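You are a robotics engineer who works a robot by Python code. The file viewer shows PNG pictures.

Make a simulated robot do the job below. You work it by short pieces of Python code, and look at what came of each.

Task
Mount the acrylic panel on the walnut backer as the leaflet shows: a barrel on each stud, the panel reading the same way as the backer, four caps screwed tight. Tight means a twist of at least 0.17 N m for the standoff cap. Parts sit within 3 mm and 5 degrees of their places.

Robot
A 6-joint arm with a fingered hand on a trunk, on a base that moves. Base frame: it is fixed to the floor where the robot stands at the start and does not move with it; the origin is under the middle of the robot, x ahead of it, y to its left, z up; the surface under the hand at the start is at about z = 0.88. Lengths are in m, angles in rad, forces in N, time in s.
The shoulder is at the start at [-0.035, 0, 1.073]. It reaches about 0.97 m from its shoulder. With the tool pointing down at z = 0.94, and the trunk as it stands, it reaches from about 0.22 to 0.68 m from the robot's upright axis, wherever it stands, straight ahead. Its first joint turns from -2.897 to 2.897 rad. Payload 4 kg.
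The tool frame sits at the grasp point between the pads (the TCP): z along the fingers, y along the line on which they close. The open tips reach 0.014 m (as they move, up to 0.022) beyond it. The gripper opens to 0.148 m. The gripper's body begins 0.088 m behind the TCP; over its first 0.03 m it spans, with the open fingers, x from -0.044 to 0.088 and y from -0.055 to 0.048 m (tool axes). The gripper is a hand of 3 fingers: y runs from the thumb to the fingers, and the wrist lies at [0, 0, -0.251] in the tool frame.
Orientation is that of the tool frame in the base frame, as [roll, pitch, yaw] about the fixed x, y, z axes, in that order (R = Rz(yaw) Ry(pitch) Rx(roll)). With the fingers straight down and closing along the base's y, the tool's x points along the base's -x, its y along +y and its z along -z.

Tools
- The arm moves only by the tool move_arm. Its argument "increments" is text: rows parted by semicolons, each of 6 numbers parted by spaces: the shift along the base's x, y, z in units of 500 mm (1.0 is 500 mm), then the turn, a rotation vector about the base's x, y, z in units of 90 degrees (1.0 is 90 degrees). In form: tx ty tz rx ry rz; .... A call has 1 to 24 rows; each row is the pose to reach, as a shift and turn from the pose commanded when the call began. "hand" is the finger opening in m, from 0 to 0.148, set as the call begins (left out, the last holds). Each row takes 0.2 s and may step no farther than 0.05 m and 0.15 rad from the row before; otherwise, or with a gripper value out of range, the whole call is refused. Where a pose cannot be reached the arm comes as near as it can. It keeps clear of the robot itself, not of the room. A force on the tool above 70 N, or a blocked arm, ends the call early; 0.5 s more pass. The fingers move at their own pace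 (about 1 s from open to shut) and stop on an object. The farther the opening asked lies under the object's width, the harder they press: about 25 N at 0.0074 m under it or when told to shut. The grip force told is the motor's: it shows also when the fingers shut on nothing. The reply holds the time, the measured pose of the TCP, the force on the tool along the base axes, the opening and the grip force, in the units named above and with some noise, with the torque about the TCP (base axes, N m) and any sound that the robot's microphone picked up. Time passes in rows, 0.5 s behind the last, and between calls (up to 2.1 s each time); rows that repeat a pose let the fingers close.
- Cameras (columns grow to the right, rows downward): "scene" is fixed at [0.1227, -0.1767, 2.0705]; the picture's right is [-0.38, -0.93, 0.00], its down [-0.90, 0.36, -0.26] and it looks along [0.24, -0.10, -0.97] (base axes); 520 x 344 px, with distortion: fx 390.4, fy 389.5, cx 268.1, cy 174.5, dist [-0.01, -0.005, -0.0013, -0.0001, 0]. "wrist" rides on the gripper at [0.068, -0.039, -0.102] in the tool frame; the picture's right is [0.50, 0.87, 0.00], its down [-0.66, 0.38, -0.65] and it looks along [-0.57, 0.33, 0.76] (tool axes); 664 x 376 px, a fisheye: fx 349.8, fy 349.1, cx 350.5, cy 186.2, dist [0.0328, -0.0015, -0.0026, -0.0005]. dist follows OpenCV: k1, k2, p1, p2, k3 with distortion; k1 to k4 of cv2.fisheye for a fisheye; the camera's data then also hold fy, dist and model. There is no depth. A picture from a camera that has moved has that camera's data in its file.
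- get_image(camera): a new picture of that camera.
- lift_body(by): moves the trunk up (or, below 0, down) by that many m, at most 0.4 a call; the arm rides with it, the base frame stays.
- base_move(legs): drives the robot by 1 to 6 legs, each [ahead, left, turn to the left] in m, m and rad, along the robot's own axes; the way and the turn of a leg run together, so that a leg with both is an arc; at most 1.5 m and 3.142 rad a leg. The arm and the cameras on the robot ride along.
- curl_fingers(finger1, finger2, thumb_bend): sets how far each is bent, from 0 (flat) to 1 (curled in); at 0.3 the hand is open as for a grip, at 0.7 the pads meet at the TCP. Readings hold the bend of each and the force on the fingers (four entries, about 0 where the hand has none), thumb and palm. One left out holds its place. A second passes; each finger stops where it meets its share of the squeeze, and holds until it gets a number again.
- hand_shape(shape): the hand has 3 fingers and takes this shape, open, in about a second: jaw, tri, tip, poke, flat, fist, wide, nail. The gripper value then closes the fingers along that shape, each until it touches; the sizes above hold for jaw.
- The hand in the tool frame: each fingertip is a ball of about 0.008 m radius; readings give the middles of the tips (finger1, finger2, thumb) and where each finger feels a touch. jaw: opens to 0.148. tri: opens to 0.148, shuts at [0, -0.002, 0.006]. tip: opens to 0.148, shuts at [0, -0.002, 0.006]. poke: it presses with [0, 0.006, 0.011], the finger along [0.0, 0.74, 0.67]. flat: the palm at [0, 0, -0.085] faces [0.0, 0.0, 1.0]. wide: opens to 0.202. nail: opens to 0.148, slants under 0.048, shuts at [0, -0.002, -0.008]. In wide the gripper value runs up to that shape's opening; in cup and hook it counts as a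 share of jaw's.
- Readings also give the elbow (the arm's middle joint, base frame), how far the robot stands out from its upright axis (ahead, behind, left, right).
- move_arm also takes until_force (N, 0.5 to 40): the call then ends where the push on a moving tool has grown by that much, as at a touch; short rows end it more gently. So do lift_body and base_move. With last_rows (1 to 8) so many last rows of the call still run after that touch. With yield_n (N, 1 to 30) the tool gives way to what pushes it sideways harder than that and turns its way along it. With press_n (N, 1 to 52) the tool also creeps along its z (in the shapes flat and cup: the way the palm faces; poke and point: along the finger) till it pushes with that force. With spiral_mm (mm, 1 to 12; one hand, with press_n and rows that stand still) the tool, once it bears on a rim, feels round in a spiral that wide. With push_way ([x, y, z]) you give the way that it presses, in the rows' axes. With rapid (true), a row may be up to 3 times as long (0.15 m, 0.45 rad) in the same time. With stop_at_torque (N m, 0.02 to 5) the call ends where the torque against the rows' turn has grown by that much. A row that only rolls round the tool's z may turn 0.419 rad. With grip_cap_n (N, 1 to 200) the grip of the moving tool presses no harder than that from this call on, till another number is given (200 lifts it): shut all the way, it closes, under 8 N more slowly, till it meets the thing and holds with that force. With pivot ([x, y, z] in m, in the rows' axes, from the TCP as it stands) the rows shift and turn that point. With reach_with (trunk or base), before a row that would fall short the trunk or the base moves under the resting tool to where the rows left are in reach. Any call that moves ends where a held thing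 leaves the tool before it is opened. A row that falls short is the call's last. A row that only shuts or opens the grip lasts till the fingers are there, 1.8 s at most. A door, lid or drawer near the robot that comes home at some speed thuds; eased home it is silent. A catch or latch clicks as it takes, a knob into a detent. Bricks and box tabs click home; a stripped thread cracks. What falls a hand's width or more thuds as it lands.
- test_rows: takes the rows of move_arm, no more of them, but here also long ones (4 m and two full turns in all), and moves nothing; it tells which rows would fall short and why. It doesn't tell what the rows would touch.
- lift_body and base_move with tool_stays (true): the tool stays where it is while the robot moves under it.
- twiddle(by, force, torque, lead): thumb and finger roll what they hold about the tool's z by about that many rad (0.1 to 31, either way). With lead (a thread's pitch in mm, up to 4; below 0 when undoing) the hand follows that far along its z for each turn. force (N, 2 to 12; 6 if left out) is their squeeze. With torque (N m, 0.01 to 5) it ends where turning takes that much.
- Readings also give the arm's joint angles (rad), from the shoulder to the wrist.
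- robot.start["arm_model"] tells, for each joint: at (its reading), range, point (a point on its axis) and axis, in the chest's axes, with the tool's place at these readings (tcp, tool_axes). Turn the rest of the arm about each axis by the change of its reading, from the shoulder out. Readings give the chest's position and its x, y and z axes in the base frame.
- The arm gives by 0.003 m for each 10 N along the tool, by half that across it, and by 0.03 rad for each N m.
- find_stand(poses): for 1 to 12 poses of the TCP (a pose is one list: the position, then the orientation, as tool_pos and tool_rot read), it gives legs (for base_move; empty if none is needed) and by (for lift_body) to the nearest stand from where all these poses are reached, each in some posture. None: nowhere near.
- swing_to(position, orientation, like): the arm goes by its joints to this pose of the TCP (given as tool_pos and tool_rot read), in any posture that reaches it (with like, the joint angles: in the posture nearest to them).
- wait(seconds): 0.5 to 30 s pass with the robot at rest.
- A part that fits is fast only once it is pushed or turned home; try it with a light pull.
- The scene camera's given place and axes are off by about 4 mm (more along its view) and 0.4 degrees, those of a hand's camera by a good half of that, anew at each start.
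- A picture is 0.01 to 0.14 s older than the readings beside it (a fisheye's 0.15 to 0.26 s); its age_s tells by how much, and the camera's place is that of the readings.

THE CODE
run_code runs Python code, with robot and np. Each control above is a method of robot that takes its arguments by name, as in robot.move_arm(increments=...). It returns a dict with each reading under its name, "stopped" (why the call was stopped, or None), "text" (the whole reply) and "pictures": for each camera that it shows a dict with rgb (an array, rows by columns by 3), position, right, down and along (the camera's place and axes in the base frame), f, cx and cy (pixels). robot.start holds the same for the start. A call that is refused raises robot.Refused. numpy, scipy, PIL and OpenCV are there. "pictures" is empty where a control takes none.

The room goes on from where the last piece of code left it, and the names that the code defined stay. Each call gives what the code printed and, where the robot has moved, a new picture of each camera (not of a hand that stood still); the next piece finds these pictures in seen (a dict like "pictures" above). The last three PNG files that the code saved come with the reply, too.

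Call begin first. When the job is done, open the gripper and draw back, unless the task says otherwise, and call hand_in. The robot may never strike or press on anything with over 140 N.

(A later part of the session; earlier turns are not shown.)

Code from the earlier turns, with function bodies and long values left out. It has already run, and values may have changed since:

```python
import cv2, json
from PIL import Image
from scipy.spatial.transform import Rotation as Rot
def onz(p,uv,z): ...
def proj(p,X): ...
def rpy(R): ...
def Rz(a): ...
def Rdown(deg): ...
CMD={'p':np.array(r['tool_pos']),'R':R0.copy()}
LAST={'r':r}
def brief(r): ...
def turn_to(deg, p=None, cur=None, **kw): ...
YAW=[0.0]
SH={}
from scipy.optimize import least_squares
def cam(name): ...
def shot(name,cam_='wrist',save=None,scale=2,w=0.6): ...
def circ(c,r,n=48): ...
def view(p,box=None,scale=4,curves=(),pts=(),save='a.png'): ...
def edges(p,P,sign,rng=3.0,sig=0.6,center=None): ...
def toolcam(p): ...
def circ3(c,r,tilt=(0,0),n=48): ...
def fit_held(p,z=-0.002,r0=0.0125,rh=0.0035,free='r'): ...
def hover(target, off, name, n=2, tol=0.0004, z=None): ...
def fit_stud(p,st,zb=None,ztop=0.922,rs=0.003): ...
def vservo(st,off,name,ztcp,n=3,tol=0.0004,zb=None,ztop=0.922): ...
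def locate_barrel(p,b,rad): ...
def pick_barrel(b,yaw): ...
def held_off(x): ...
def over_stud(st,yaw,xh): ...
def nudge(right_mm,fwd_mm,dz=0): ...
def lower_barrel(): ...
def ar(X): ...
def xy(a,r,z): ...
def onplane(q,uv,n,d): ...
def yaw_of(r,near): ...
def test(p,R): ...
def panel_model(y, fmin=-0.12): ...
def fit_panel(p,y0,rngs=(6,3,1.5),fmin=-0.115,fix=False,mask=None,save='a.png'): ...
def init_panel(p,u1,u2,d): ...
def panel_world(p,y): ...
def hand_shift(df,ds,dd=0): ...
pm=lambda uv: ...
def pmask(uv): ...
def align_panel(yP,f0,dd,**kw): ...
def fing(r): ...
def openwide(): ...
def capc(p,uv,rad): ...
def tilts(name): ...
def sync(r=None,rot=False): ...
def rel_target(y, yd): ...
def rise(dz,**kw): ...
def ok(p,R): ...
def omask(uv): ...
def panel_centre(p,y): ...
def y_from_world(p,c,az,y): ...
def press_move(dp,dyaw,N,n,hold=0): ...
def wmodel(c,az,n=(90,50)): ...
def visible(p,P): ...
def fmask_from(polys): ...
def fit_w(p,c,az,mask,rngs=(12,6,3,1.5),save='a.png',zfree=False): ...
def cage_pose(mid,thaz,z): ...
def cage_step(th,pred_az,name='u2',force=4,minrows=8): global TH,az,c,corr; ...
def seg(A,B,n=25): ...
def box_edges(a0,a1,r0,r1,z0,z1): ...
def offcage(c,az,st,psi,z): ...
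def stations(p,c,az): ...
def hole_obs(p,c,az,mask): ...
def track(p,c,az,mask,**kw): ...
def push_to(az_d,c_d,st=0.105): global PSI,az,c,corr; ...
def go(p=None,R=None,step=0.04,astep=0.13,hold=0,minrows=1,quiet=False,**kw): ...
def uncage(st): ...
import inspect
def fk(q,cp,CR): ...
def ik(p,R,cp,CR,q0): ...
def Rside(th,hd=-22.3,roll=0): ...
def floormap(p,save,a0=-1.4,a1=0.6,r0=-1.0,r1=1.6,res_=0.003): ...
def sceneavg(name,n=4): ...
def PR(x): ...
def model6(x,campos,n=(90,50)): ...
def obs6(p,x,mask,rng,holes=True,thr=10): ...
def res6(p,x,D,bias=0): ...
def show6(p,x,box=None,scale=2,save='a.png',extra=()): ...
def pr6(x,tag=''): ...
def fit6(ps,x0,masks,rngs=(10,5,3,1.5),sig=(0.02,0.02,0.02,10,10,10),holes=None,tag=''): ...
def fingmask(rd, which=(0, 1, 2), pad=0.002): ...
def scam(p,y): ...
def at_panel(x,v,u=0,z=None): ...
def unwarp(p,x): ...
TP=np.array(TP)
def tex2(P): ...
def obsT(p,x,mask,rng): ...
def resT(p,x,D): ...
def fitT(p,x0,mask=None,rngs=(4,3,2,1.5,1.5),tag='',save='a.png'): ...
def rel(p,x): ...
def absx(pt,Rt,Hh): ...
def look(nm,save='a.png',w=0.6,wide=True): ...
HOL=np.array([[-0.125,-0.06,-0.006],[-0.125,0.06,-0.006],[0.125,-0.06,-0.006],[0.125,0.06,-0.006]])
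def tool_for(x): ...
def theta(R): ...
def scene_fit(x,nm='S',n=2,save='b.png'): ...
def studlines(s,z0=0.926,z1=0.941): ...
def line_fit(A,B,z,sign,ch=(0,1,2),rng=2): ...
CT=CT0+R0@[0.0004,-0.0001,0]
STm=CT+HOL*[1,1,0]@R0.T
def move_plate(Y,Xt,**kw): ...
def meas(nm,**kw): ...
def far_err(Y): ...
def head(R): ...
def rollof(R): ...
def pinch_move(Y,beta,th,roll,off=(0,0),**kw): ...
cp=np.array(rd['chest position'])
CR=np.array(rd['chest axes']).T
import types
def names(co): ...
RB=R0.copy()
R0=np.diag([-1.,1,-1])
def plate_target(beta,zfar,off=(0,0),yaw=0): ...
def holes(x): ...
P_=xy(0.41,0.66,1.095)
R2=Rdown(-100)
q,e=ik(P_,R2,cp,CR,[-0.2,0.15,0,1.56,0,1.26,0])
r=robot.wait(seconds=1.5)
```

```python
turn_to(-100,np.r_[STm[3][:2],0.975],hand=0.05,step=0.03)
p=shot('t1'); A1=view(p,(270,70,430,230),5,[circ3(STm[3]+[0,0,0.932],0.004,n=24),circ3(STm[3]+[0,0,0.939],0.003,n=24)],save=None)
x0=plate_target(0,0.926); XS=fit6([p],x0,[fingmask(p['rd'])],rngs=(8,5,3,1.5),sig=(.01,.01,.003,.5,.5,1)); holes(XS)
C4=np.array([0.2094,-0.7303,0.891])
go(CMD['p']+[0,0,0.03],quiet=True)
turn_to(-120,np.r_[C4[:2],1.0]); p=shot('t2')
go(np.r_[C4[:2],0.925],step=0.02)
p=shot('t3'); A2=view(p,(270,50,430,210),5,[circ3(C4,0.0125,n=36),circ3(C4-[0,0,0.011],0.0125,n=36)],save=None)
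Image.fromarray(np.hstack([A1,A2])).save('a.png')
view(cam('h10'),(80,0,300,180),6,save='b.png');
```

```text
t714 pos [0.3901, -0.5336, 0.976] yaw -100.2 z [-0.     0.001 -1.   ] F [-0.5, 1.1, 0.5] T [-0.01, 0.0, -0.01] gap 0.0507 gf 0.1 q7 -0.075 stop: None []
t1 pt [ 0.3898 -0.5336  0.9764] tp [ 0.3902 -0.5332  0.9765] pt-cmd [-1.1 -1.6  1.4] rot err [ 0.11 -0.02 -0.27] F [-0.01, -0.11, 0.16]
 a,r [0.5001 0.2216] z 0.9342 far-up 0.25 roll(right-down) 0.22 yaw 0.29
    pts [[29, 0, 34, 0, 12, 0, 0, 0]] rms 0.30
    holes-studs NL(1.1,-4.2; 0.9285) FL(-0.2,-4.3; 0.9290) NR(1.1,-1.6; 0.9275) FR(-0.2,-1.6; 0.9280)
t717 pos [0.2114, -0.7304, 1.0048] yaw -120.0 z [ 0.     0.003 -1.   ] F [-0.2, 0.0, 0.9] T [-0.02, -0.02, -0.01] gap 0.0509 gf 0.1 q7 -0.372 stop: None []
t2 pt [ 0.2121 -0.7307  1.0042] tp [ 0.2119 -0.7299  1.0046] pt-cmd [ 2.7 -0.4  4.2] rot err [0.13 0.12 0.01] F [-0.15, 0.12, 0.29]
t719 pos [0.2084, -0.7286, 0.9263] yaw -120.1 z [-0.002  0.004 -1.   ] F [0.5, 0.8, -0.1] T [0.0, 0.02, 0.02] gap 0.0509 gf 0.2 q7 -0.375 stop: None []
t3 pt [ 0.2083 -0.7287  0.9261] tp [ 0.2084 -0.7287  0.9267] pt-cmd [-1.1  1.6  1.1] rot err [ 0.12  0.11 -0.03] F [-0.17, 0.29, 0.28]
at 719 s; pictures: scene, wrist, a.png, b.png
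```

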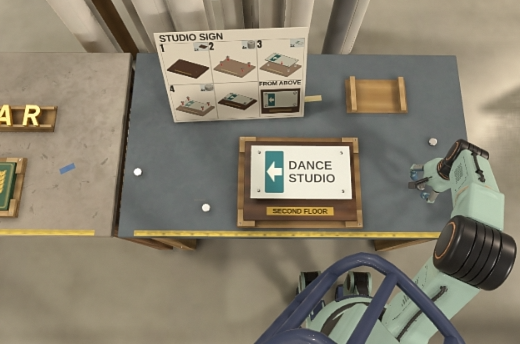

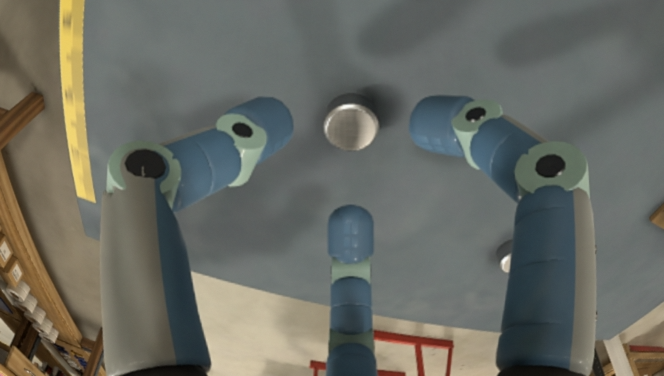

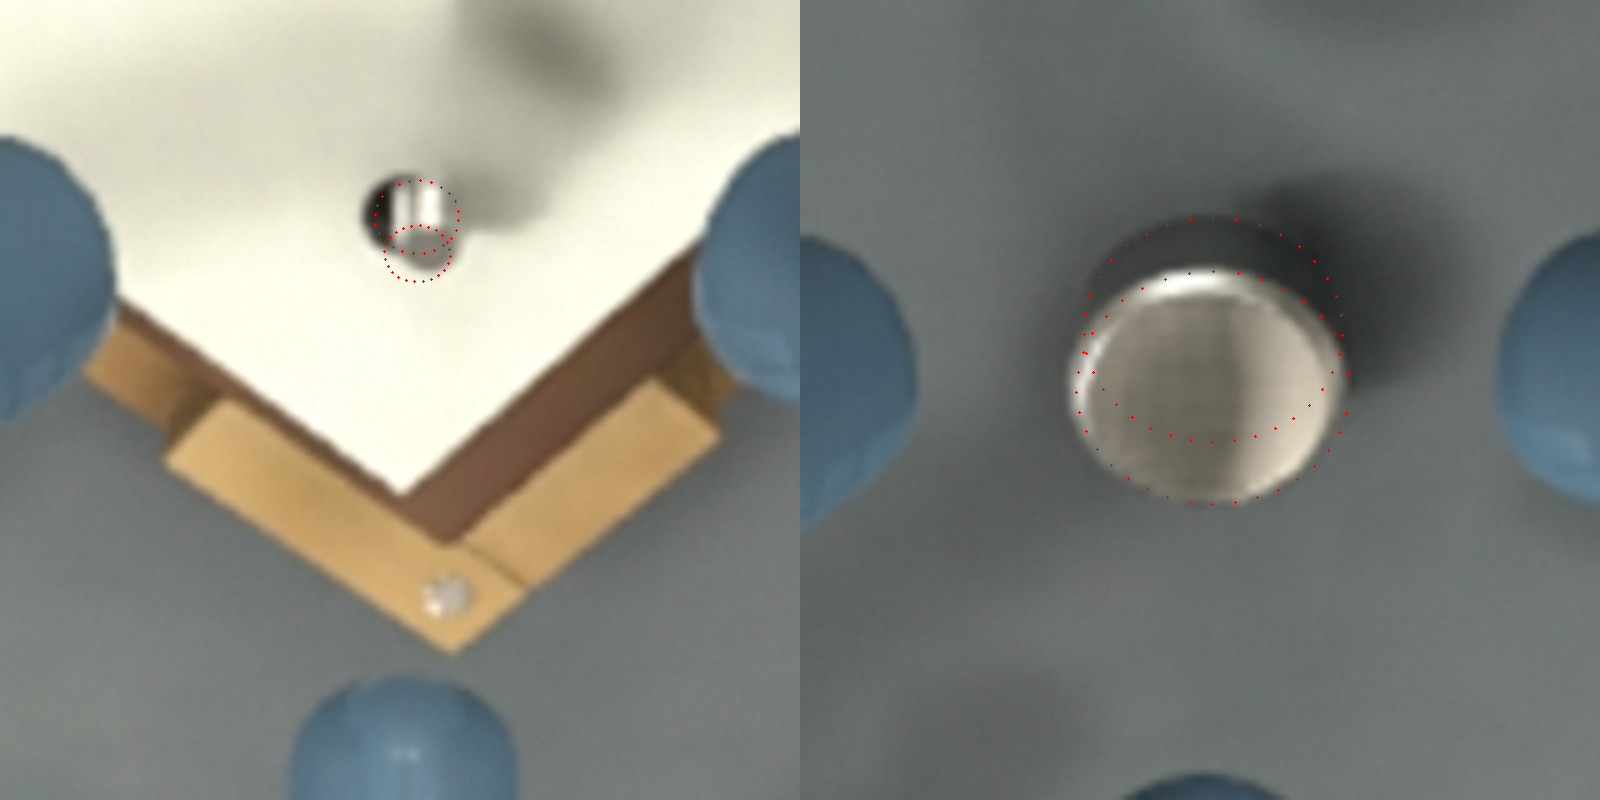

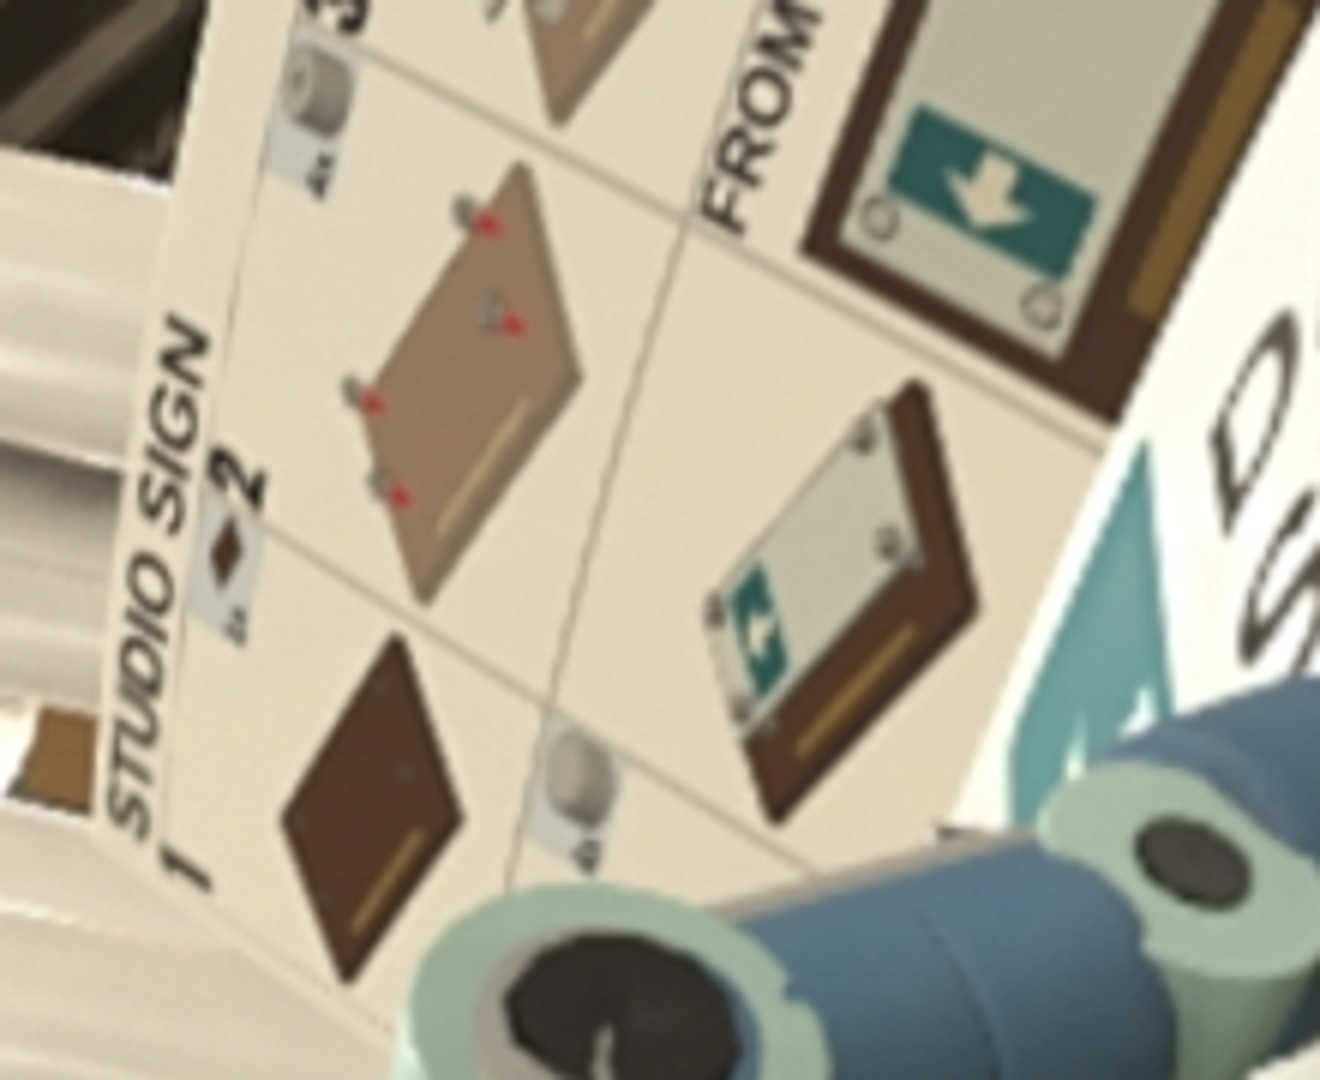

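```python
go(CMD['p']+[0,0,0.015],quiet=True)
ims=[]
for sh in('nail','tip'):
    r=robot.hand_shape(shape=sh); go(hand=0.026,hold=6,quiet=True); p=shot('sh_'+sh); ims.append(p['rgb']); print(sh,p['rd']['fingertips'],p['rd']['bend'],p['rd']['finger_gap'])
Image.fromarray(np.vstack(ims)).resize((1162,1316),Image.LANCZOS).save('a.png')
```

```text
sh_nail pt [ 0.2092 -0.7297  0.9408] tp [ 0.2098 -0.7303  0.9406] pt-cmd [-0.2  0.6  0.8] rot err [ 0.16  0.06 -0.02] F [-0.05, 0.04, 0.24]
nail [[0.0181, 0.0098, -0.0077], [-0.0176, 0.0112, -0.0081], [0.0005, -0.0205, -0.0077]] [0.68, 0.68, 0.56] 0.0259
sh_tip pt [ 0.2092 -0.7297  0.9408] tp [ 0.2098 -0.7303  0.9406] pt-cmd [-0.2  0.6  0.8] rot err [ 0.16  0.06 -0.02] F [0.02, -0.38, 0.13]
tip [[0.018, 0.0095, 0.0065], [-0.0182, 0.0105, 0.0063], [-0.0001, -0.0211, 0.0059]] [0.63, 0.63, 0.63] 0.0269
at 730 s; pictures: scene, wrist, a.png
```

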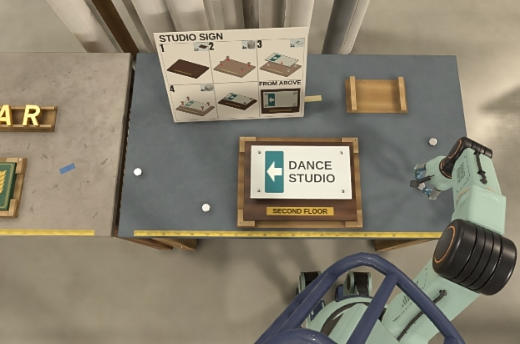

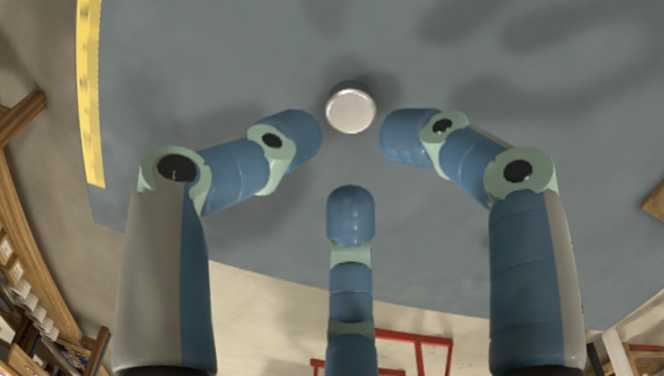

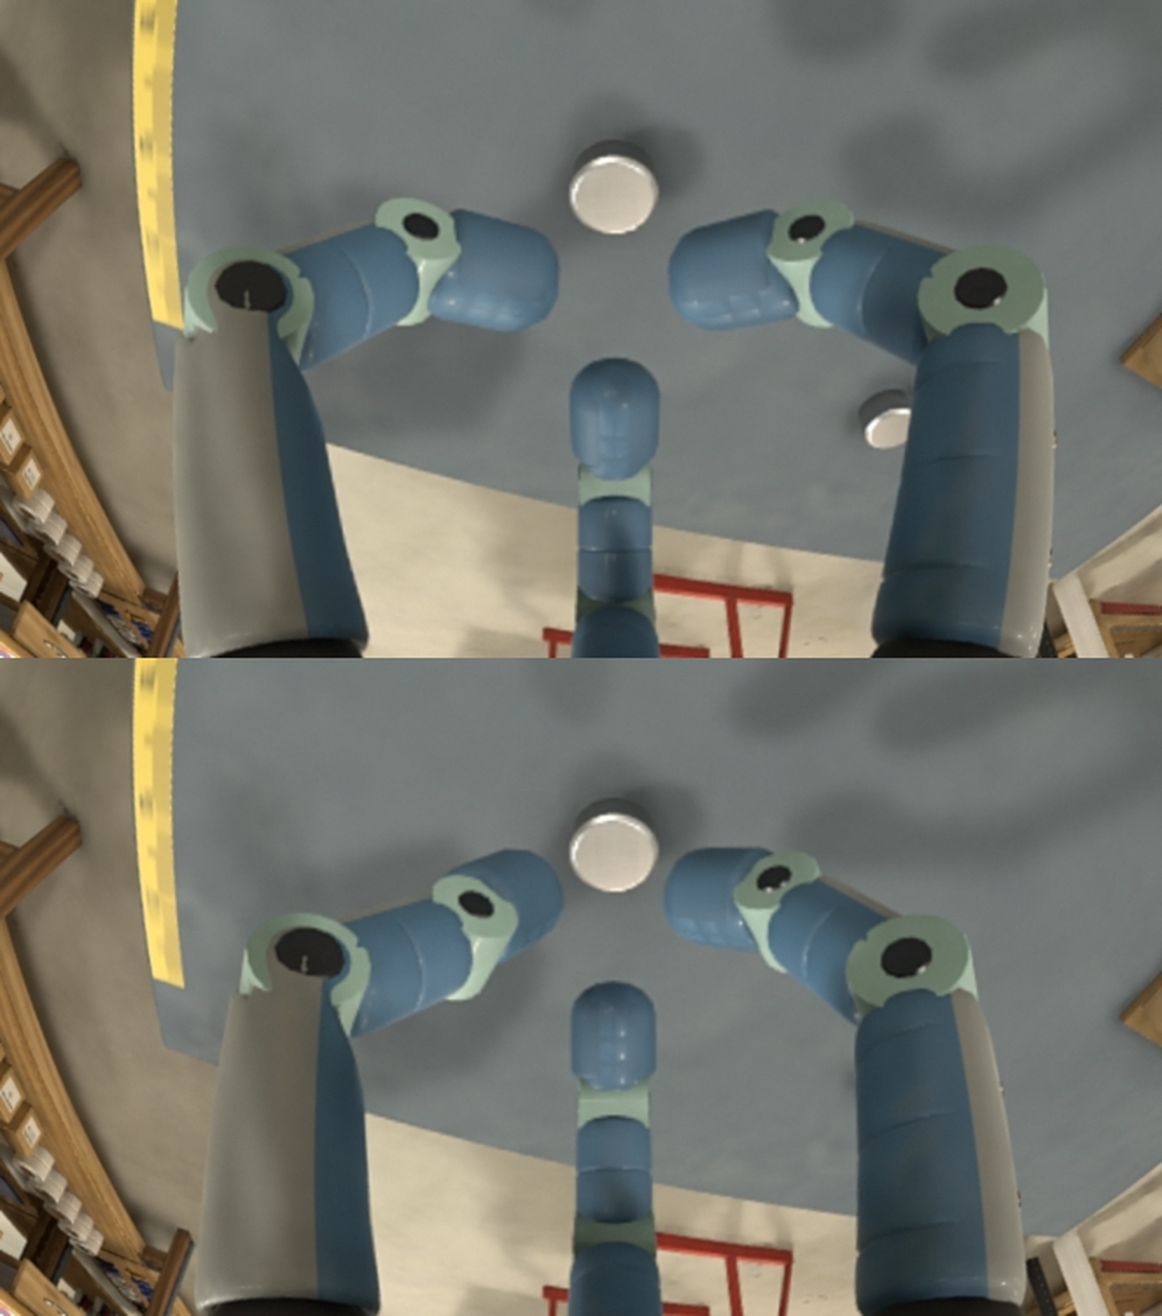

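```python
def fit_cap(p,c0,rngs=(6,3,1.5),r0=0.0125,sign=-1,verbose=True):
    y=np.r_[c0[:2],r0]; z=c0[2]
    for rng in rngs:
        e=edges(p,circ3([y[0],y[1],z],y[2],n=48),sign,rng); w=(e[2]>5)*1.0
        so=least_squares(lambda y:np.r_[((proj(p,circ3([y[0],y[1],z],y[2],n=48))-e[0])*e[1]).sum(1)*w,(y[2]-r0)*1500],y,x_scale=1e-3,loss='soft_l1',f_scale=0.3); y=so.x
    med=np.median(np.abs(so.fun))
    if verbose: print('  cap',np.round(y,4),'pts',int(w.sum()),'med %.2f'%med)
    if w.sum()<26 or med>0.7 or np.linalg.norm(y[:2]-c0[:2])>0.008: raise RuntimeError('cap not where expected')
    return np.r_[y[:2],z]
def capview(p,c,scale=5,extra=()):
    u=np.round(proj(p,c)).astype(int); return view(p,(u[0]-70,u[1]-70,u[0]+70,u[1]+70),scale,[circ3(c,0.0125,n=36)]+list(extra),save=None)
def pick_cap(c0,yaw):
    c0=np.r_[c0[:2],0.890]
    turn_to(yaw,[c0[0],c0[1],0.945],hand=0.042,step=0.025)
    p=shot('p1'); c1=fit_cap(p,c0,(10,5,3,1.5))
    go(np.r_[CMD['p'][:2]+(c1-p['pt'])[:2],0.913],step=0.01,quiet=True)
    for i in range(3):
        p=shot('p2'); c1=fit_cap(p,c1); e=(c1-p['pt'])[:2]; print('  e',np.round(e*1000,1))
        if np.linalg.norm(e)<0.001: break
        go(np.r_[CMD['p'][:2]+e*0.8,0.913],quiet=True)
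    r=go(np.r_[CMD['p'][:2],0.888],step=0.002,until_force=2.5); fing(r)
    p=shot('p3'); c1=fit_cap(p,c1); print('  e',np.round((c1-p['pt'])*1000,1)); fing(p['rd'])
    return p,c1
p,c1=pick_cap(C4,-120)
Image.fromarray(np.hstack([capview(cam('p2'),c1),capview(p,c1)])).save('a.png')
```

```text
t731 pos [0.2092, -0.7302, 0.9466] yaw -120.1 z [-0.002  0.004 -1.   ] F [0.3, 0.3, -1.3] T [0.02, 0.01, -0.01] gap 0.0415 gf 0.1 q7 -0.372 stop: None []
p1 pt [ 0.2094 -0.7293  0.9459] tp [ 0.2092 -0.7301  0.9466] pt-cmd [0.  1.  0.9] rot err [0.12 0.11 0.02] F [-0.03, -0.03, -0.26]
  cap [ 0.2098 -0.7306  0.0123] pts 48 med 0.30
p2 pt [ 0.2086 -0.7308  0.9151] tp [ 0.2091 -0.7306  0.9156] pt-cmd [-1.1  0.8  2.1] rot err [ 0.13  0.1  -0.02] F [-0.04, -0.51, -0.03]
  cap [ 0.2096 -0.7314  0.0124] pts 41 med 0.36
  e [ 0.9 -0.6]
p2 pt [ 0.2103 -0.7308  0.9135] tp [ 0.2111 -0.7304  0.9135] pt-cmd [-0.3  1.2  0.5] rot err [ 0.11  0.11 -0.02] F [-0.06, 0.16, 0.11]
  cap [ 0.2103 -0.7305  0.0122] pts 42 med 0.40
  e [0.  0.3]
t737 pos [0.21, -0.7333, 0.8959] yaw -120.1 z [-0.002  0.004 -1.   ] F [0.3, -0.3, 0.9] T [0.04, 0.0, -0.05] gap 0.0419 gf 0.0 q7 -0.386 stop: stopped in row 12: the force on the tool changed by as much as was asked; the commanded pose now lies on the row's line, as far along as the tool got []
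 bend [0.59, 0.59, 0.59] ff [0.5, 0.0, 0.0, 0.0, 0.1, 0.0] F [0.3, -0.3, 0.9] tips [[0.0252, 0.0143, 0.0061], [-0.0261, 0.0128, 0.0054], [0.0003, -0.029, 0.0065]] touch [[0.0233, 0.0148, 0.0148], None, None] stopped in row 12: the force on the tool changed by as much as was asked; the commanded pose now lies on the row's line, as far along as the tool got
p3 pt [ 0.2099 -0.7323  0.8951] tp [ 0.2101 -0.7333  0.8959] pt-cmd [-0.1  1.  -0.8] rot err [ 0.13  0.12 -0.02] F [0.0, -0.3, 0.31]
  cap [ 0.2099 -0.7324  0.0126] pts 48 med 0.30
  e [ 0.  -0.1 -5.1]
 bend [0.59, 0.59, 0.59] ff [0.4, 0.1, 0.0, 0.1, 0.0, 0.1] F [0.0, -0.3, 0.31] tips [[0.0252, 0.0143, 0.0061], [-0.0261, 0.0128, 0.0054], [0.0003, -0.029, 0.0065]] touch [[0.0231, 0.014, 0.0152], None, None] None
at 738 s; pictures: scene, wrist, a.png
```

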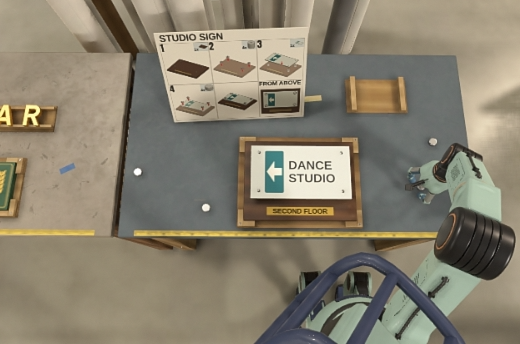

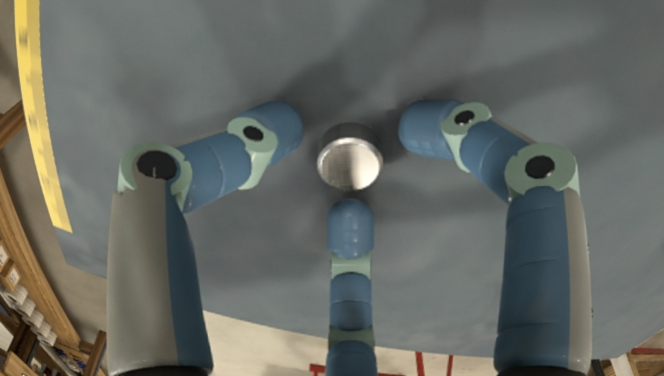

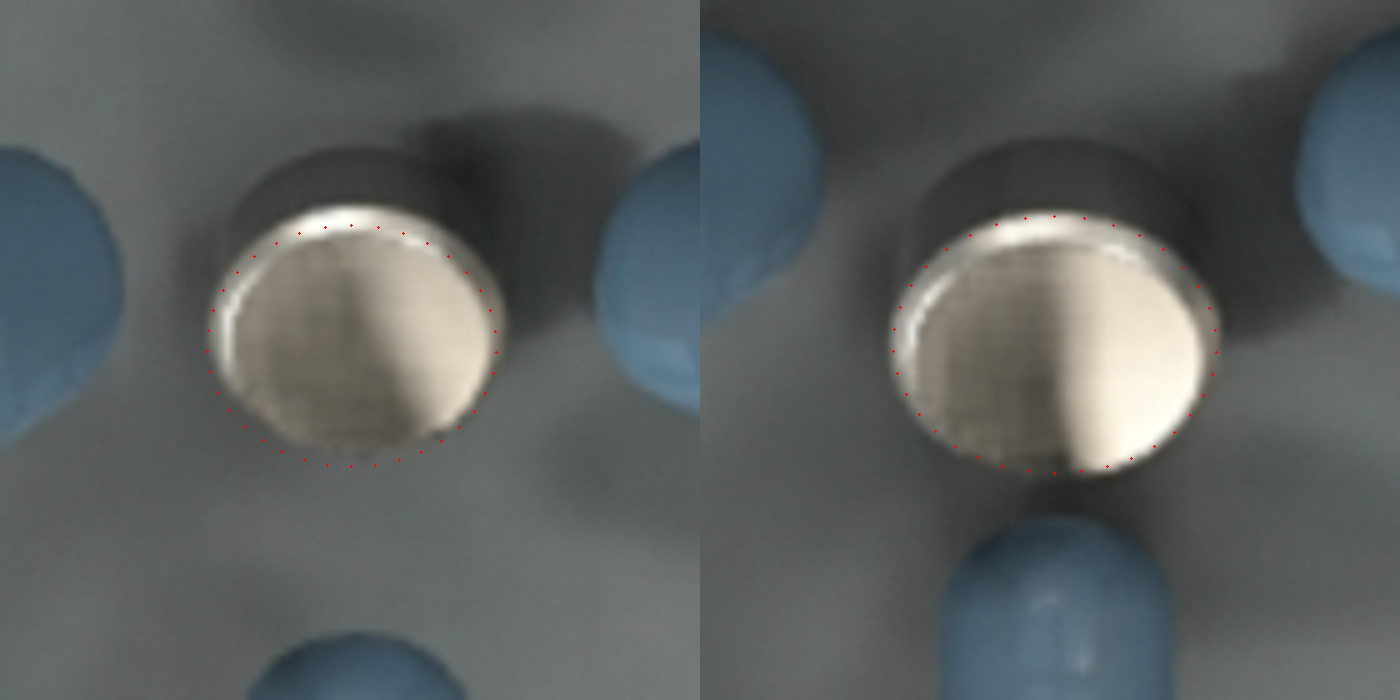

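```python
def grip_cap_(c1,N=10):
    p=cam('p3'); zt=p['pt'][2]-0.890
    r=go(CMD['p']+[0,0,-0.001],hold=1,quiet=True)
    r=go(hand=0.0,grip_cap_n=N,hold=7); fing(r)
    p=shot('p4'); q=toolcam(p); h0=fit_cap(q,np.array([0,0,p['pt'][2]-0.890]))
    r=go(CMD['p']+[0,0,0.016],step=0.004,quiet=True); fing(r)
    if not r['stopped']: r=go([CMD['p'][0],CMD['p'][1],0.985],step=0.015); fing(r)
    p=shot('p5'); h1=fit_cap(toolcam(p),h0); fing(p['rd'])
    Image.fromarray(np.hstack([capview(toolcam(SH['p4']),h0,extra=[circ3(h0+[0,0,0.0108],0.0125,n=36)]),capview(toolcam(p),h1,extra=[circ3(h1+[0,0,0.0108],0.0125,n=36)])])).save('a.png')
    return h1
hc=grip_cap_(c1)
```

```text
t740 pos [0.2102, -0.7312, 0.8953] yaw -120.1 z [-0.002  0.004 -1.   ] F [0.24, 0.45, 2.19] T [-0.01, 0.0, 0.01] gap 0.0222 gf 10.8 q7 -0.386 stop: None []
 bend [0.65, 0.65, 0.65] ff [9.9, 8.6, 0.0, 0.1, 9.6, 0.0] F [0.24, 0.45, 2.19] tips [[0.0172, 0.0084, 0.0055], [-0.016, 0.0095, 0.0056], [-0.0005, -0.0171, 0.0046]] touch [[0.0125, 0.0065, 0.0064], [-0.0107, 0.0066, 0.0044], [-0.0004, -0.0122, 0.0058]] None
p4 pt [ 0.2092 -0.731   0.8941] tp [ 0.2102 -0.7313  0.8953] pt-cmd [-0.8  2.3 -0.8] rot err [ 0.14  0.12 -0.05] F [-0.11, 0.15, 1.03]
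  cap [-0.001   0.002   0.0119] pts 46 med 0.49
 bend [0.65, 0.65, 0.65] ff [9.2, 8.3, 0.0, 0.0, 8.3, 0.0] F [0.1, 0.3, -0.3] tips [[0.0172, 0.0084, 0.0055], [-0.016, 0.0095, 0.0056], [-0.0005, -0.0171, 0.0046]] touch [[0.0104, 0.0069, 0.0055], [-0.0113, 0.0073, 0.0051], [0.0013, -0.0102, 0.0056]] None
t744 pos [0.2096, -0.7309, 0.9827] yaw -120.1 z [-0.002  0.004 -1.   ] F [-0.4, -0.4, -0.4] T [-0.01, -0.01, 0.0] gap 0.0222 gf 10.0 q7 -0.37 stop: None []
 bend [0.65, 0.65, 0.65] ff [9.3, 8.3, 0.0, 0.0, 8.2, 0.1] F [-0.4, -0.4, -0.4] tips [[0.0172, 0.0084, 0.0055], [-0.016, 0.0095, 0.0056], [-0.0005, -0.0171, 0.0046]] touch [[0.0106, 0.007, 0.0057], [-0.0105, 0.0072, 0.0047], [0.0007, -0.0117, 0.0051]] None
p5 pt [ 0.2094 -0.7306  0.9828] tp [ 0.2098 -0.731   0.9824] pt-cmd [-0.6  2.7 -2.2] rot err [ 0.18  0.14 -0.04] F [0.01, -0.02, -0.3]
  cap [-0.0012  0.0023  0.0118] pts 39 med 0.26
 bend [0.64, 0.65, 0.65] ff [8.9, 7.9, 0.0, 0.0, 8.2, 0.1] F [0.01, -0.02, -0.3] tips [[0.0172, 0.0084, 0.0055], [-0.016, 0.0095, 0.0056], [-0.0005, -0.0171, 0.0046]] touch [[0.0123, 0.0067, 0.0055], [-0.011, 0.0068, 0.0047], [0.0008, -0.0111, 0.0042]] None
at 744 s; pictures: scene, wrist, a.png
```

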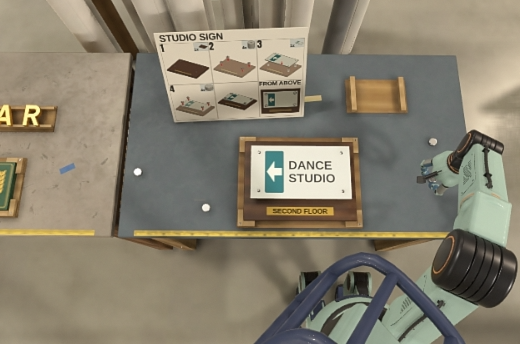

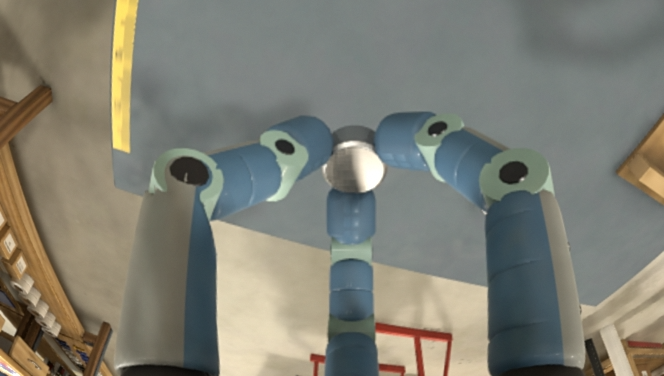

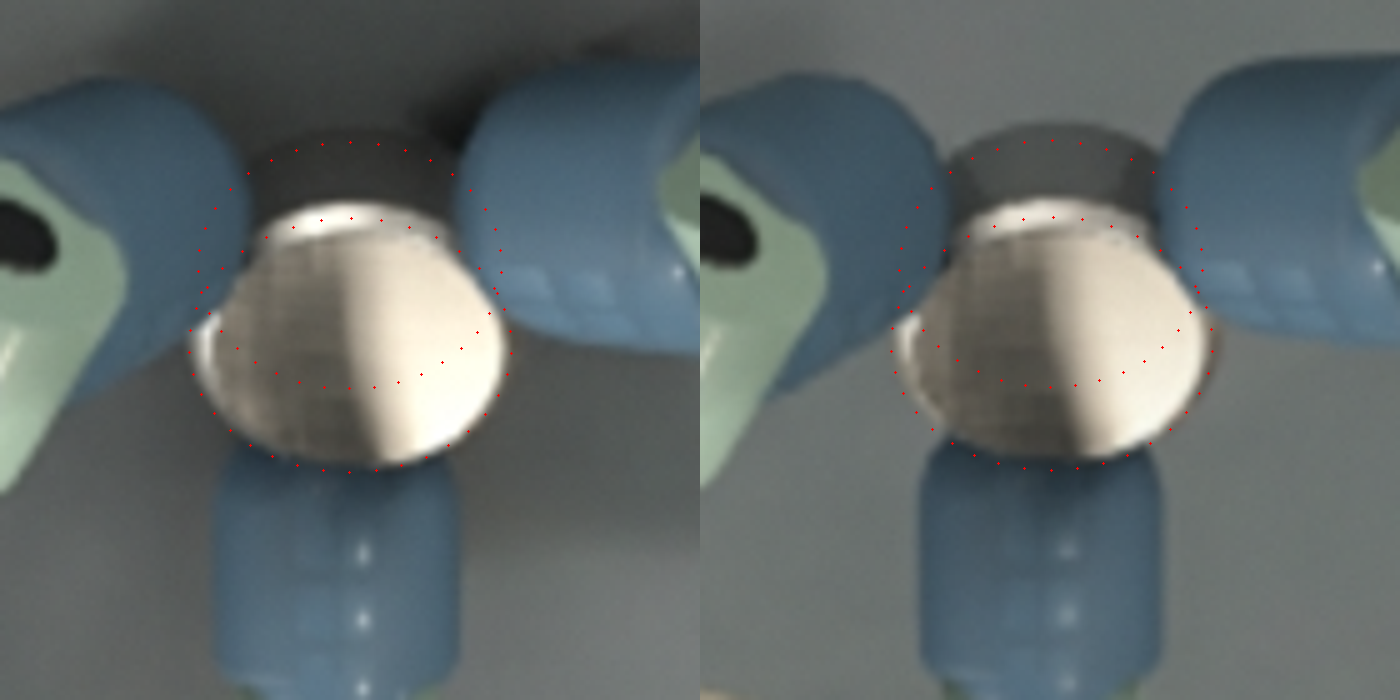

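```python
def capmask(p,held=True):
    m=fingmask(p['rd'],pad=0.0015); q=toolcam(p); im=np.zeros((376,664),np.uint8)
    if held: cv2.fillConvexPoly(im,cv2.convexHull(np.round(proj(q,np.vstack([circ3([0,0,0.002],0.0155),circ3([0,0,0.016],0.0155)]))).astype(np.int32)),1)
    return lambda uv:m(uv)&(im[np.clip(np.nan_to_num(uv[:,1]).astype(int),0,375),np.clip(np.nan_to_num(uv[:,0]).astype(int),0,663)]==0)
def fitP(p,x0,mask,rngs=(7,4,2.5,1.5),save=None,tag='panel'):
    x0=np.array(x0,float); x=x0.copy()
    for rng in rngs:
        D6=obs6(p,x,mask,rng,False); DT=obsT(p,x,mask,rng)[:1]
        def f(x): return np.r_[res6(p,x,D6),resT(p,x,DT) if len(DT[0][0]) else [],(x-x0)/np.array([.01,.01,.002,.15,.15,1.5])*0.6]
        so=least_squares(f,x,loss='soft_l1',f_scale=0.3,x_scale=[1e-3]*3+[.3]*3); x=so.x
    n=[int(w.sum()) for e,w in D6[:4]]+[len(DT[0][0])]; pr6(x,tag); print('    pts',n,'rms %.2f'%np.sqrt((so.fun**2).sum()/max(1,sum(n))))
    if save: show6(p,x,None,2,save,[x[:3]+TP@PR(x).T])
    return x
def stud_pos(x,k): return x[:3]+PR(x)@np.r_[SP[k],0]
XS=plate_target(0,0.9265); XS[:3]+=RB@[0.001,-0.001,0]
SP={k:HOL[k,:2]+[-0.001,0.001] for k in range(4)}
def studview(p,x,k,scale=12,hw=30):
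    s=stud_pos(x,k); u=np.round(proj(p,s+[0,0,0.003])).astype(int); h=x[:3]+PR(x)@(HOL[k]*[1,1,0])
    box=(u[0]-hw,u[1]-hw,u[0]+hw,u[1]+hw)
    return np.hstack([view(p,box,scale,save=None),view(p,box,scale,[circ3(h,0.0042,n=30),circ3(s+[0,0,0.0065],0.003,n=30),circ3(s,0.003,n=12)],save=None)])
k=3
go(np.r_[CMD['p'][:2],1.0],quiet=True)
P_=np.r_[stud_pos(XS,k)[:2],1.0]; turn_to(-100,P_,step=0.03)
p=shot('q0'); 
go(np.r_[P_[:2],0.986],quiet=True)
p0=shot('q0'); x0=fitP(p0,XS,capmask(p0))
print(ok(CMD['p'],Rdown(0))); turn_to(0,quiet=True); print(ok(CMD['p'],Rdown(55))); turn_to(55)
p=shot('q1'); x1=fitP(p,XS,capmask(p),save='a.png')
Image.fromarray(np.vstack([studview(p0,x0,k),studview(p,x1,k)])).save('b.png')
```

```text
t748 pos [0.3939, -0.5298, 0.9981] yaw -100.0 z [-0.002 -0.002 -1.   ] F [0.7, 0.4, -1.3] T [0.02, 0.02, -0.02] gap 0.0217 gf 10.0 q7 -0.063 stop: None []
q0 pt [ 0.3935 -0.53    0.9975] tp [ 0.3936 -0.5301  0.9981] pt-cmd [ 2.6  2.  -2.5] rot err [ 0.1   0.01 -0.03] F [0.16, -0.25, -0.61]
q0 pt [ 0.3932 -0.5304  0.9827] tp [ 0.3937 -0.5305  0.9831] pt-cmd [ 2.3  1.6 -3.3] rot err [0.11 0.02 0.01] F [-0.22, -0.09, -0.27]
panel a,r [0.5002 0.221 ] z 0.9346 far-up 0.04 roll(right-down) 0.05 yaw 0.25
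    pts [24, 0, 32, 0, 17] rms 0.14
True
True
t754 pos [0.392, -0.531, 0.9846] yaw 55.0 z [ 0. -0. -1.] F [0.4, 0.5, 0.7] T [-0.01, -0.01, -0.01] gap 0.0216 gf 9.9 q7 -2.772 stop: None []
q1 pt [ 0.3914 -0.5314  0.984 ] tp [ 0.392  -0.531   0.9846] pt-cmd [ 0.5  0.6 -2. ] rot err [-0.14 -0.12 -0.12] F [0.01, -0.09, -0.24]
panel a,r [0.5021 0.2259] z 0.9349 far-up 0.43 roll(right-down) -0.10 yaw 0.03
    pts [72, 57, 50, 28, 491] rms 0.27
at 755 s; pictures: scene, wrist, a.png, b.png
```

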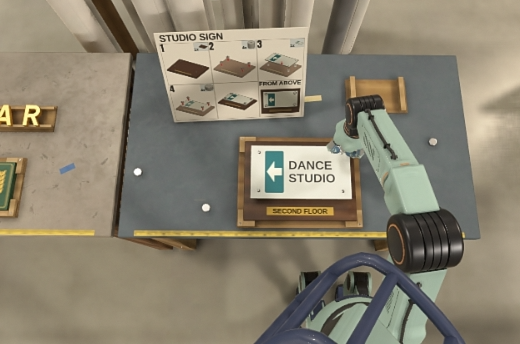

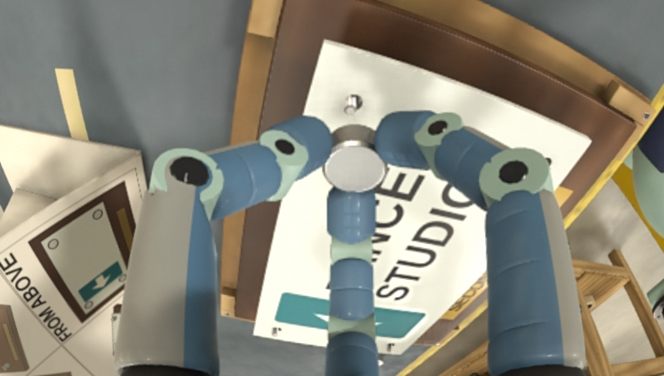

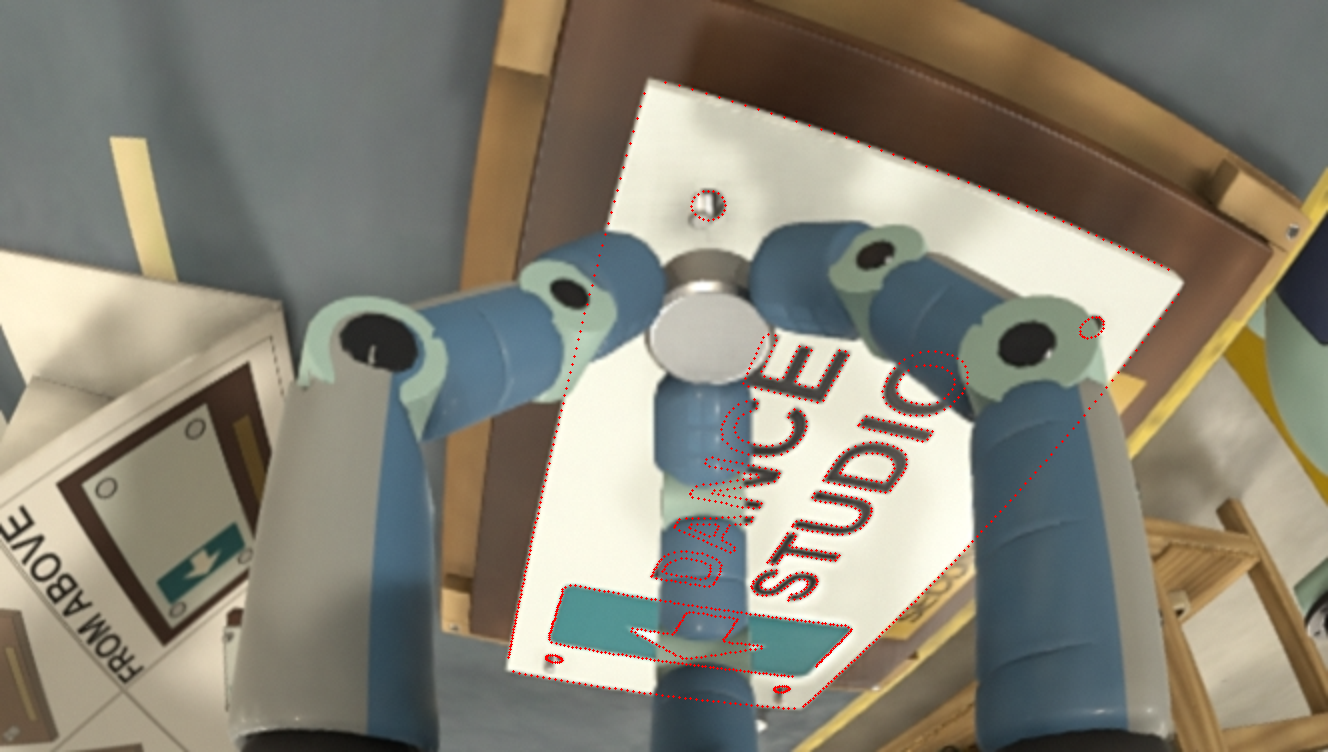

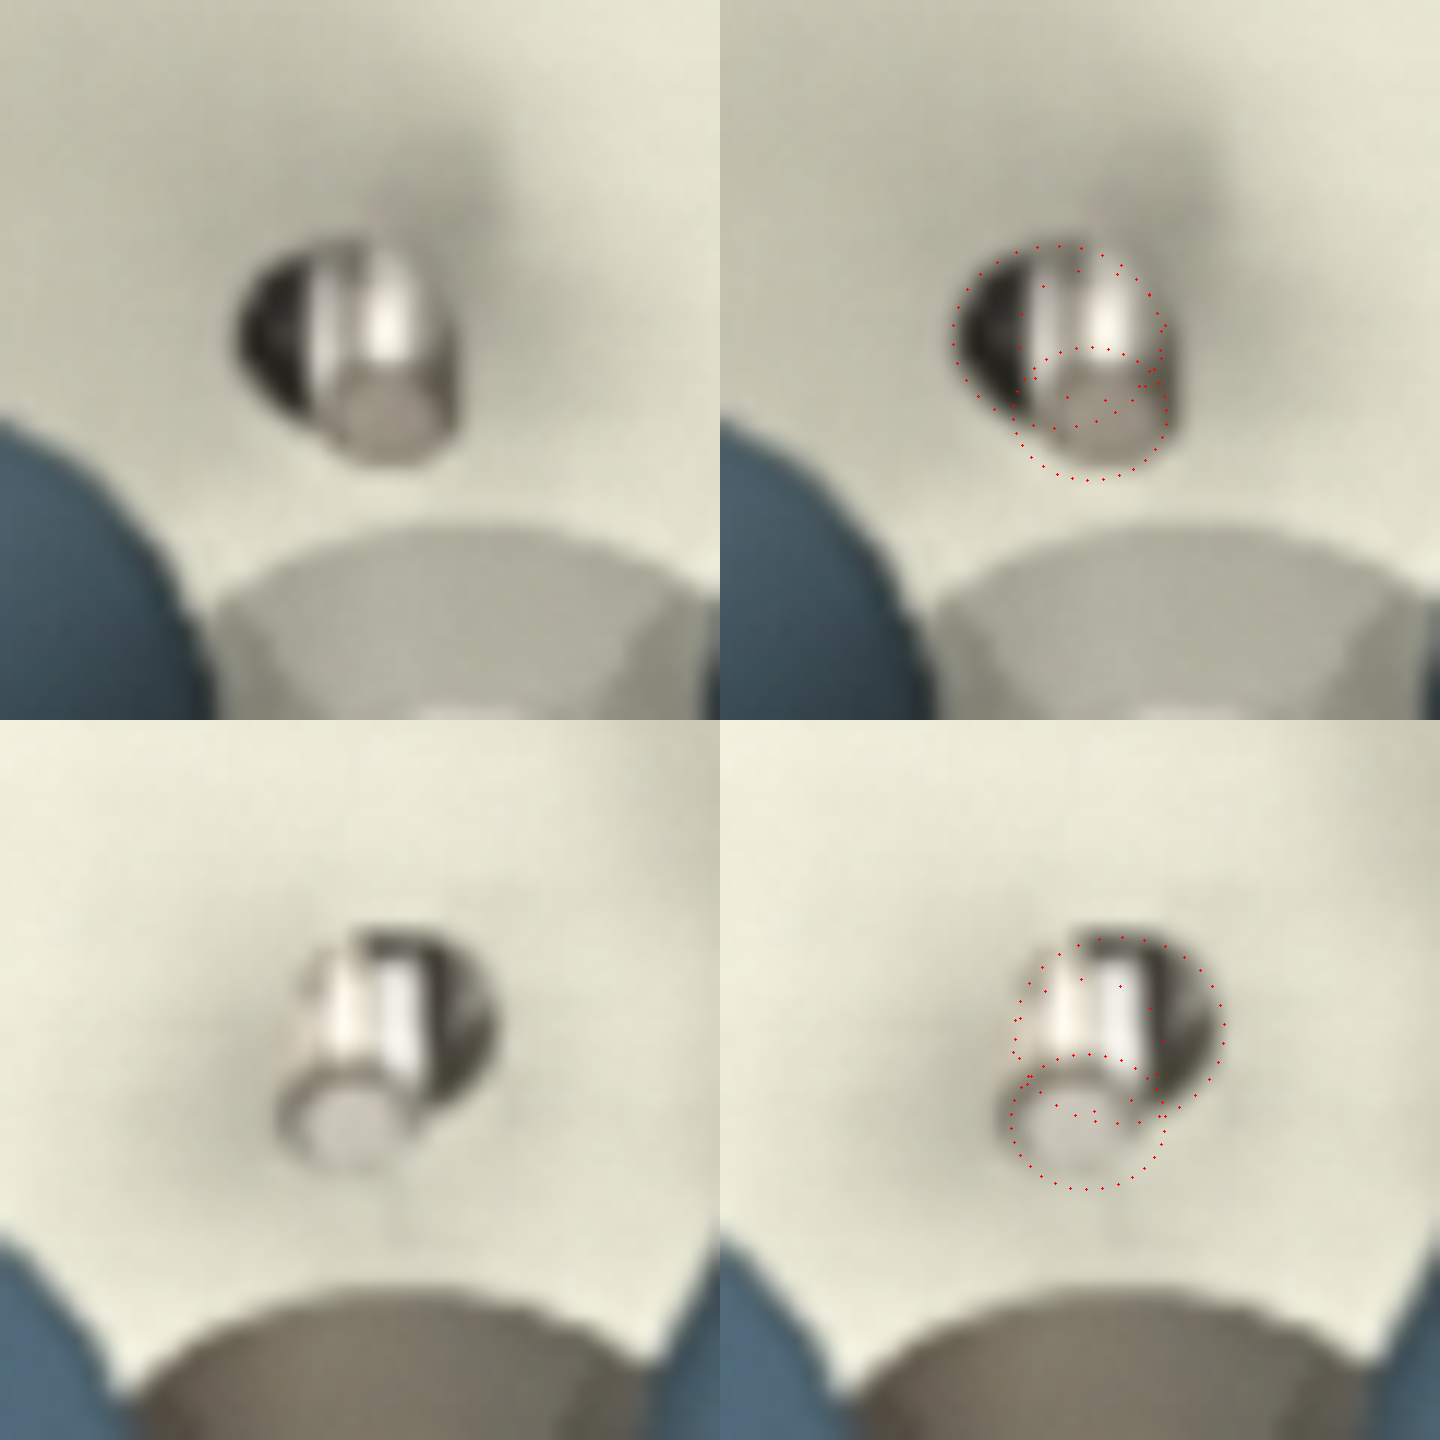

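```python
def crop_uv(p,x,k,px,scale=12,hw=30):
    u=np.round(proj(p,stud_pos(x,k)+[0,0,0.003])).astype(int); return (np.array(px)+0.5)/scale-0.5+u-hw
uv0=crop_uv(p0,x0,k,(387,414)); uv1=crop_uv(p,x1,k,(352,402))
for z in(0.937,0.938,0.939,0.940,0.941):
    a_,b_=onz(p0,uv0,z),onz(p,uv1,z); print(z,np.round(a_,4),np.round(b_,4),np.round((a_-b_)*1000,1))
h0=x0[:3]+PR(x0)@(HOL[k]*[1,1,0]); h1=x1[:3]+PR(x1)@(HOL[k]*[1,1,0]); print('hole by panel fits',h0,h1,(h0-h1)*1000)
# offset in the tool frame that reconciles the two panel fits
M=np.c_[(p0['Rt']-p['Rt'])[:2,:2]]; dT=np.linalg.solve(M,(h1-h0)[:2]); print('tool-frame correction',dT*1000,'hole',h1[:2]+p['Rt'][:2,:2]@dT)
for pp,xx,uv in((p0,x0,uv0),(p,x1,uv1)):
    hz=(xx[:3]+PR(xx)@(HOL[k]*[1,1,0]))[2]
    for hs in(0.006,0.0065,0.007): print(hs,np.round((PR(xx).T@(onz(pp,uv,hz+hs)-xx[:3])-HOL[k])[:2]*1000,2),end=' ')
    print()
```

```text
0.937 [ 0.3923 -0.532   0.937 ] [ 0.3913 -0.5327  0.937 ] [1.  0.7 0. ]
0.938 [ 0.3922 -0.5315  0.938 ] [ 0.3913 -0.5333  0.938 ] [0.9 1.8 0. ]
0.939 [ 0.392  -0.5309  0.939 ] [ 0.3912 -0.5338  0.939 ] [0.8 2.9 0. ]
0.94 [ 0.3918 -0.5304  0.94  ] [ 0.3911 -0.5344  0.94  ] [0.7 3.9 0. ]
0.941 [ 0.3916 -0.5299  0.941 ] [ 0.3911 -0.5349  0.941 ] [0.5 5.  0. ]
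hole by panel fits [ 0.3897 -0.5306  0.9346] [ 0.3891 -0.5359  0.9355] [ 0.5359  5.2957 -0.9727]
tool-frame correction [-2.6106  0.7871] hole [ 0.39   -0.5333]
0.006 [-1.25  1.69] 0.0065 [-1.47  1.5 ] 0.007 [-1.68  1.32] 
0.006 [-1.42  1.55] 0.0065 [-1.17  1.63] 0.007 [-0.91  1.71]
at 755 s; pictures: none, as the robot has not moved
```

```python
SP[3]=HOL[3,:2]+[-0.00133,0.00157]
for kk in range(3): SP[kk]=HOL[kk,:2]+[-0.0013,0.0013]
DT_=np.r_[dT,0.0025]; TOW=np.array([0.868,-0.497,0]); RGT=np.array([0.497,0.868,0])
def held_cap(p,zb=0.015,show=None):
    q=toolcam(p); y=np.array([0.0,0.001]); a0=np.arctan2(TOW[1],TOW[0])
    def arcs(y):
        out=[]
        for t,z in((np.linspace(-0.6,0.6,13),zb),(np.linspace(1.45,2.0,7),zb-0.0108),(np.linspace(-2.0,-1.45,7),zb-0.0108)):
            out.append(np.c_[y[0]+0.0126*np.cos(a0+t),y[1]+0.0126*np.sin(a0+t),np.full(len(t),z)])
        return out
    for rng in(5,3,1.5):
        c=proj(q,[y[0],y[1],zb-0.005]); E=[edges(q,A,1,rng,center=c) for A in arcs(y)]
        y=least_squares(lambda y:np.concatenate([((proj(q,A)-e[0])*e[1]).sum(1)*(e[2]>4) for A,e in zip(arcs(y),E)]),y,x_scale=1e-3,loss='soft_l1',f_scale=0.3).x
    if show: Image.fromarray(view(q,(300,105,405,205),8,arcs(y),save=None)).save(show)
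    t=np.r_[y,zb]-0.0009*TOW-0.00036*RGT; print('  cap in hand (camera)',np.round(y*1000,2),'true',np.round(t*1000,2)); return t
hc=held_cap(p,show='b.png'); held_cap(p0)
def stud_err(nm,k,hc,save=None):
    p=shot(nm); x=fitP(p,XL[0],capmask(p),save=save); XL[0]=x
    s=stud_pos(x,k)+[0,0,0.0064]+p['Rt']@DT_; e=s-(p['pt']+p['Rt']@hc); print('  stud tip - cap bottom',np.round(e*1000,1)); return e,p
XL=[x1]
def line_up(k,hc,gap=0.004,n=4,tol=0.0005):
    e,p=stud_err('l',k,hc)
    for i in range(n):
        go(CMD['p']+np.r_[e[:2]*(1 if i==0 else 0.7),(e[2]+gap)*(i==0)],step=0.008,minrows=2,quiet=True)
        e,p=stud_err('l',k,hc,'a.png')
        if np.linalg.norm(e[:2])<tol: break
    return e
e=line_up(3,hc)
```

```text
cap in hand (camera) [0.81 1.76] true [-0.16  1.9  15.  ]
  cap in hand (camera) [-0.11  1.06] true [-1.08  1.2  15.  ]
l pt [ 0.3914 -0.5314  0.9841] tp [ 0.392  -0.531   0.9846] pt-cmd [ 0.5  0.6 -1.9] rot err [-0.14 -0.12 -0.13] F [-0.47, -0.17, -0.62]
panel a,r [0.5021 0.2259] z 0.9350 far-up 0.46 roll(right-down) -0.10 yaw 0.07
    pts [72, 56, 50, 28, 494] rms 0.28
  stud tip - cap bottom [  2.   -2.6 -29.5]
l pt [ 0.3933 -0.533   0.9575] tp [ 0.3933 -0.533   0.9575] pt-cmd [ 0.3  1.5 -3.1] rot err [-0.08 -0.16 -0.11] F [0.09, 0.14, -0.5]
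panel a,r [0.5016 0.2248] z 0.9347 far-up 0.42 roll(right-down) -0.01 yaw 0.09
    pts [77, 50, 50, 20, 554] rms 0.27
  stud tip - cap bottom [ 0.2  0.3 -3.3]
at 757 s; pictures: scene, wrist, b.png, a.png
```

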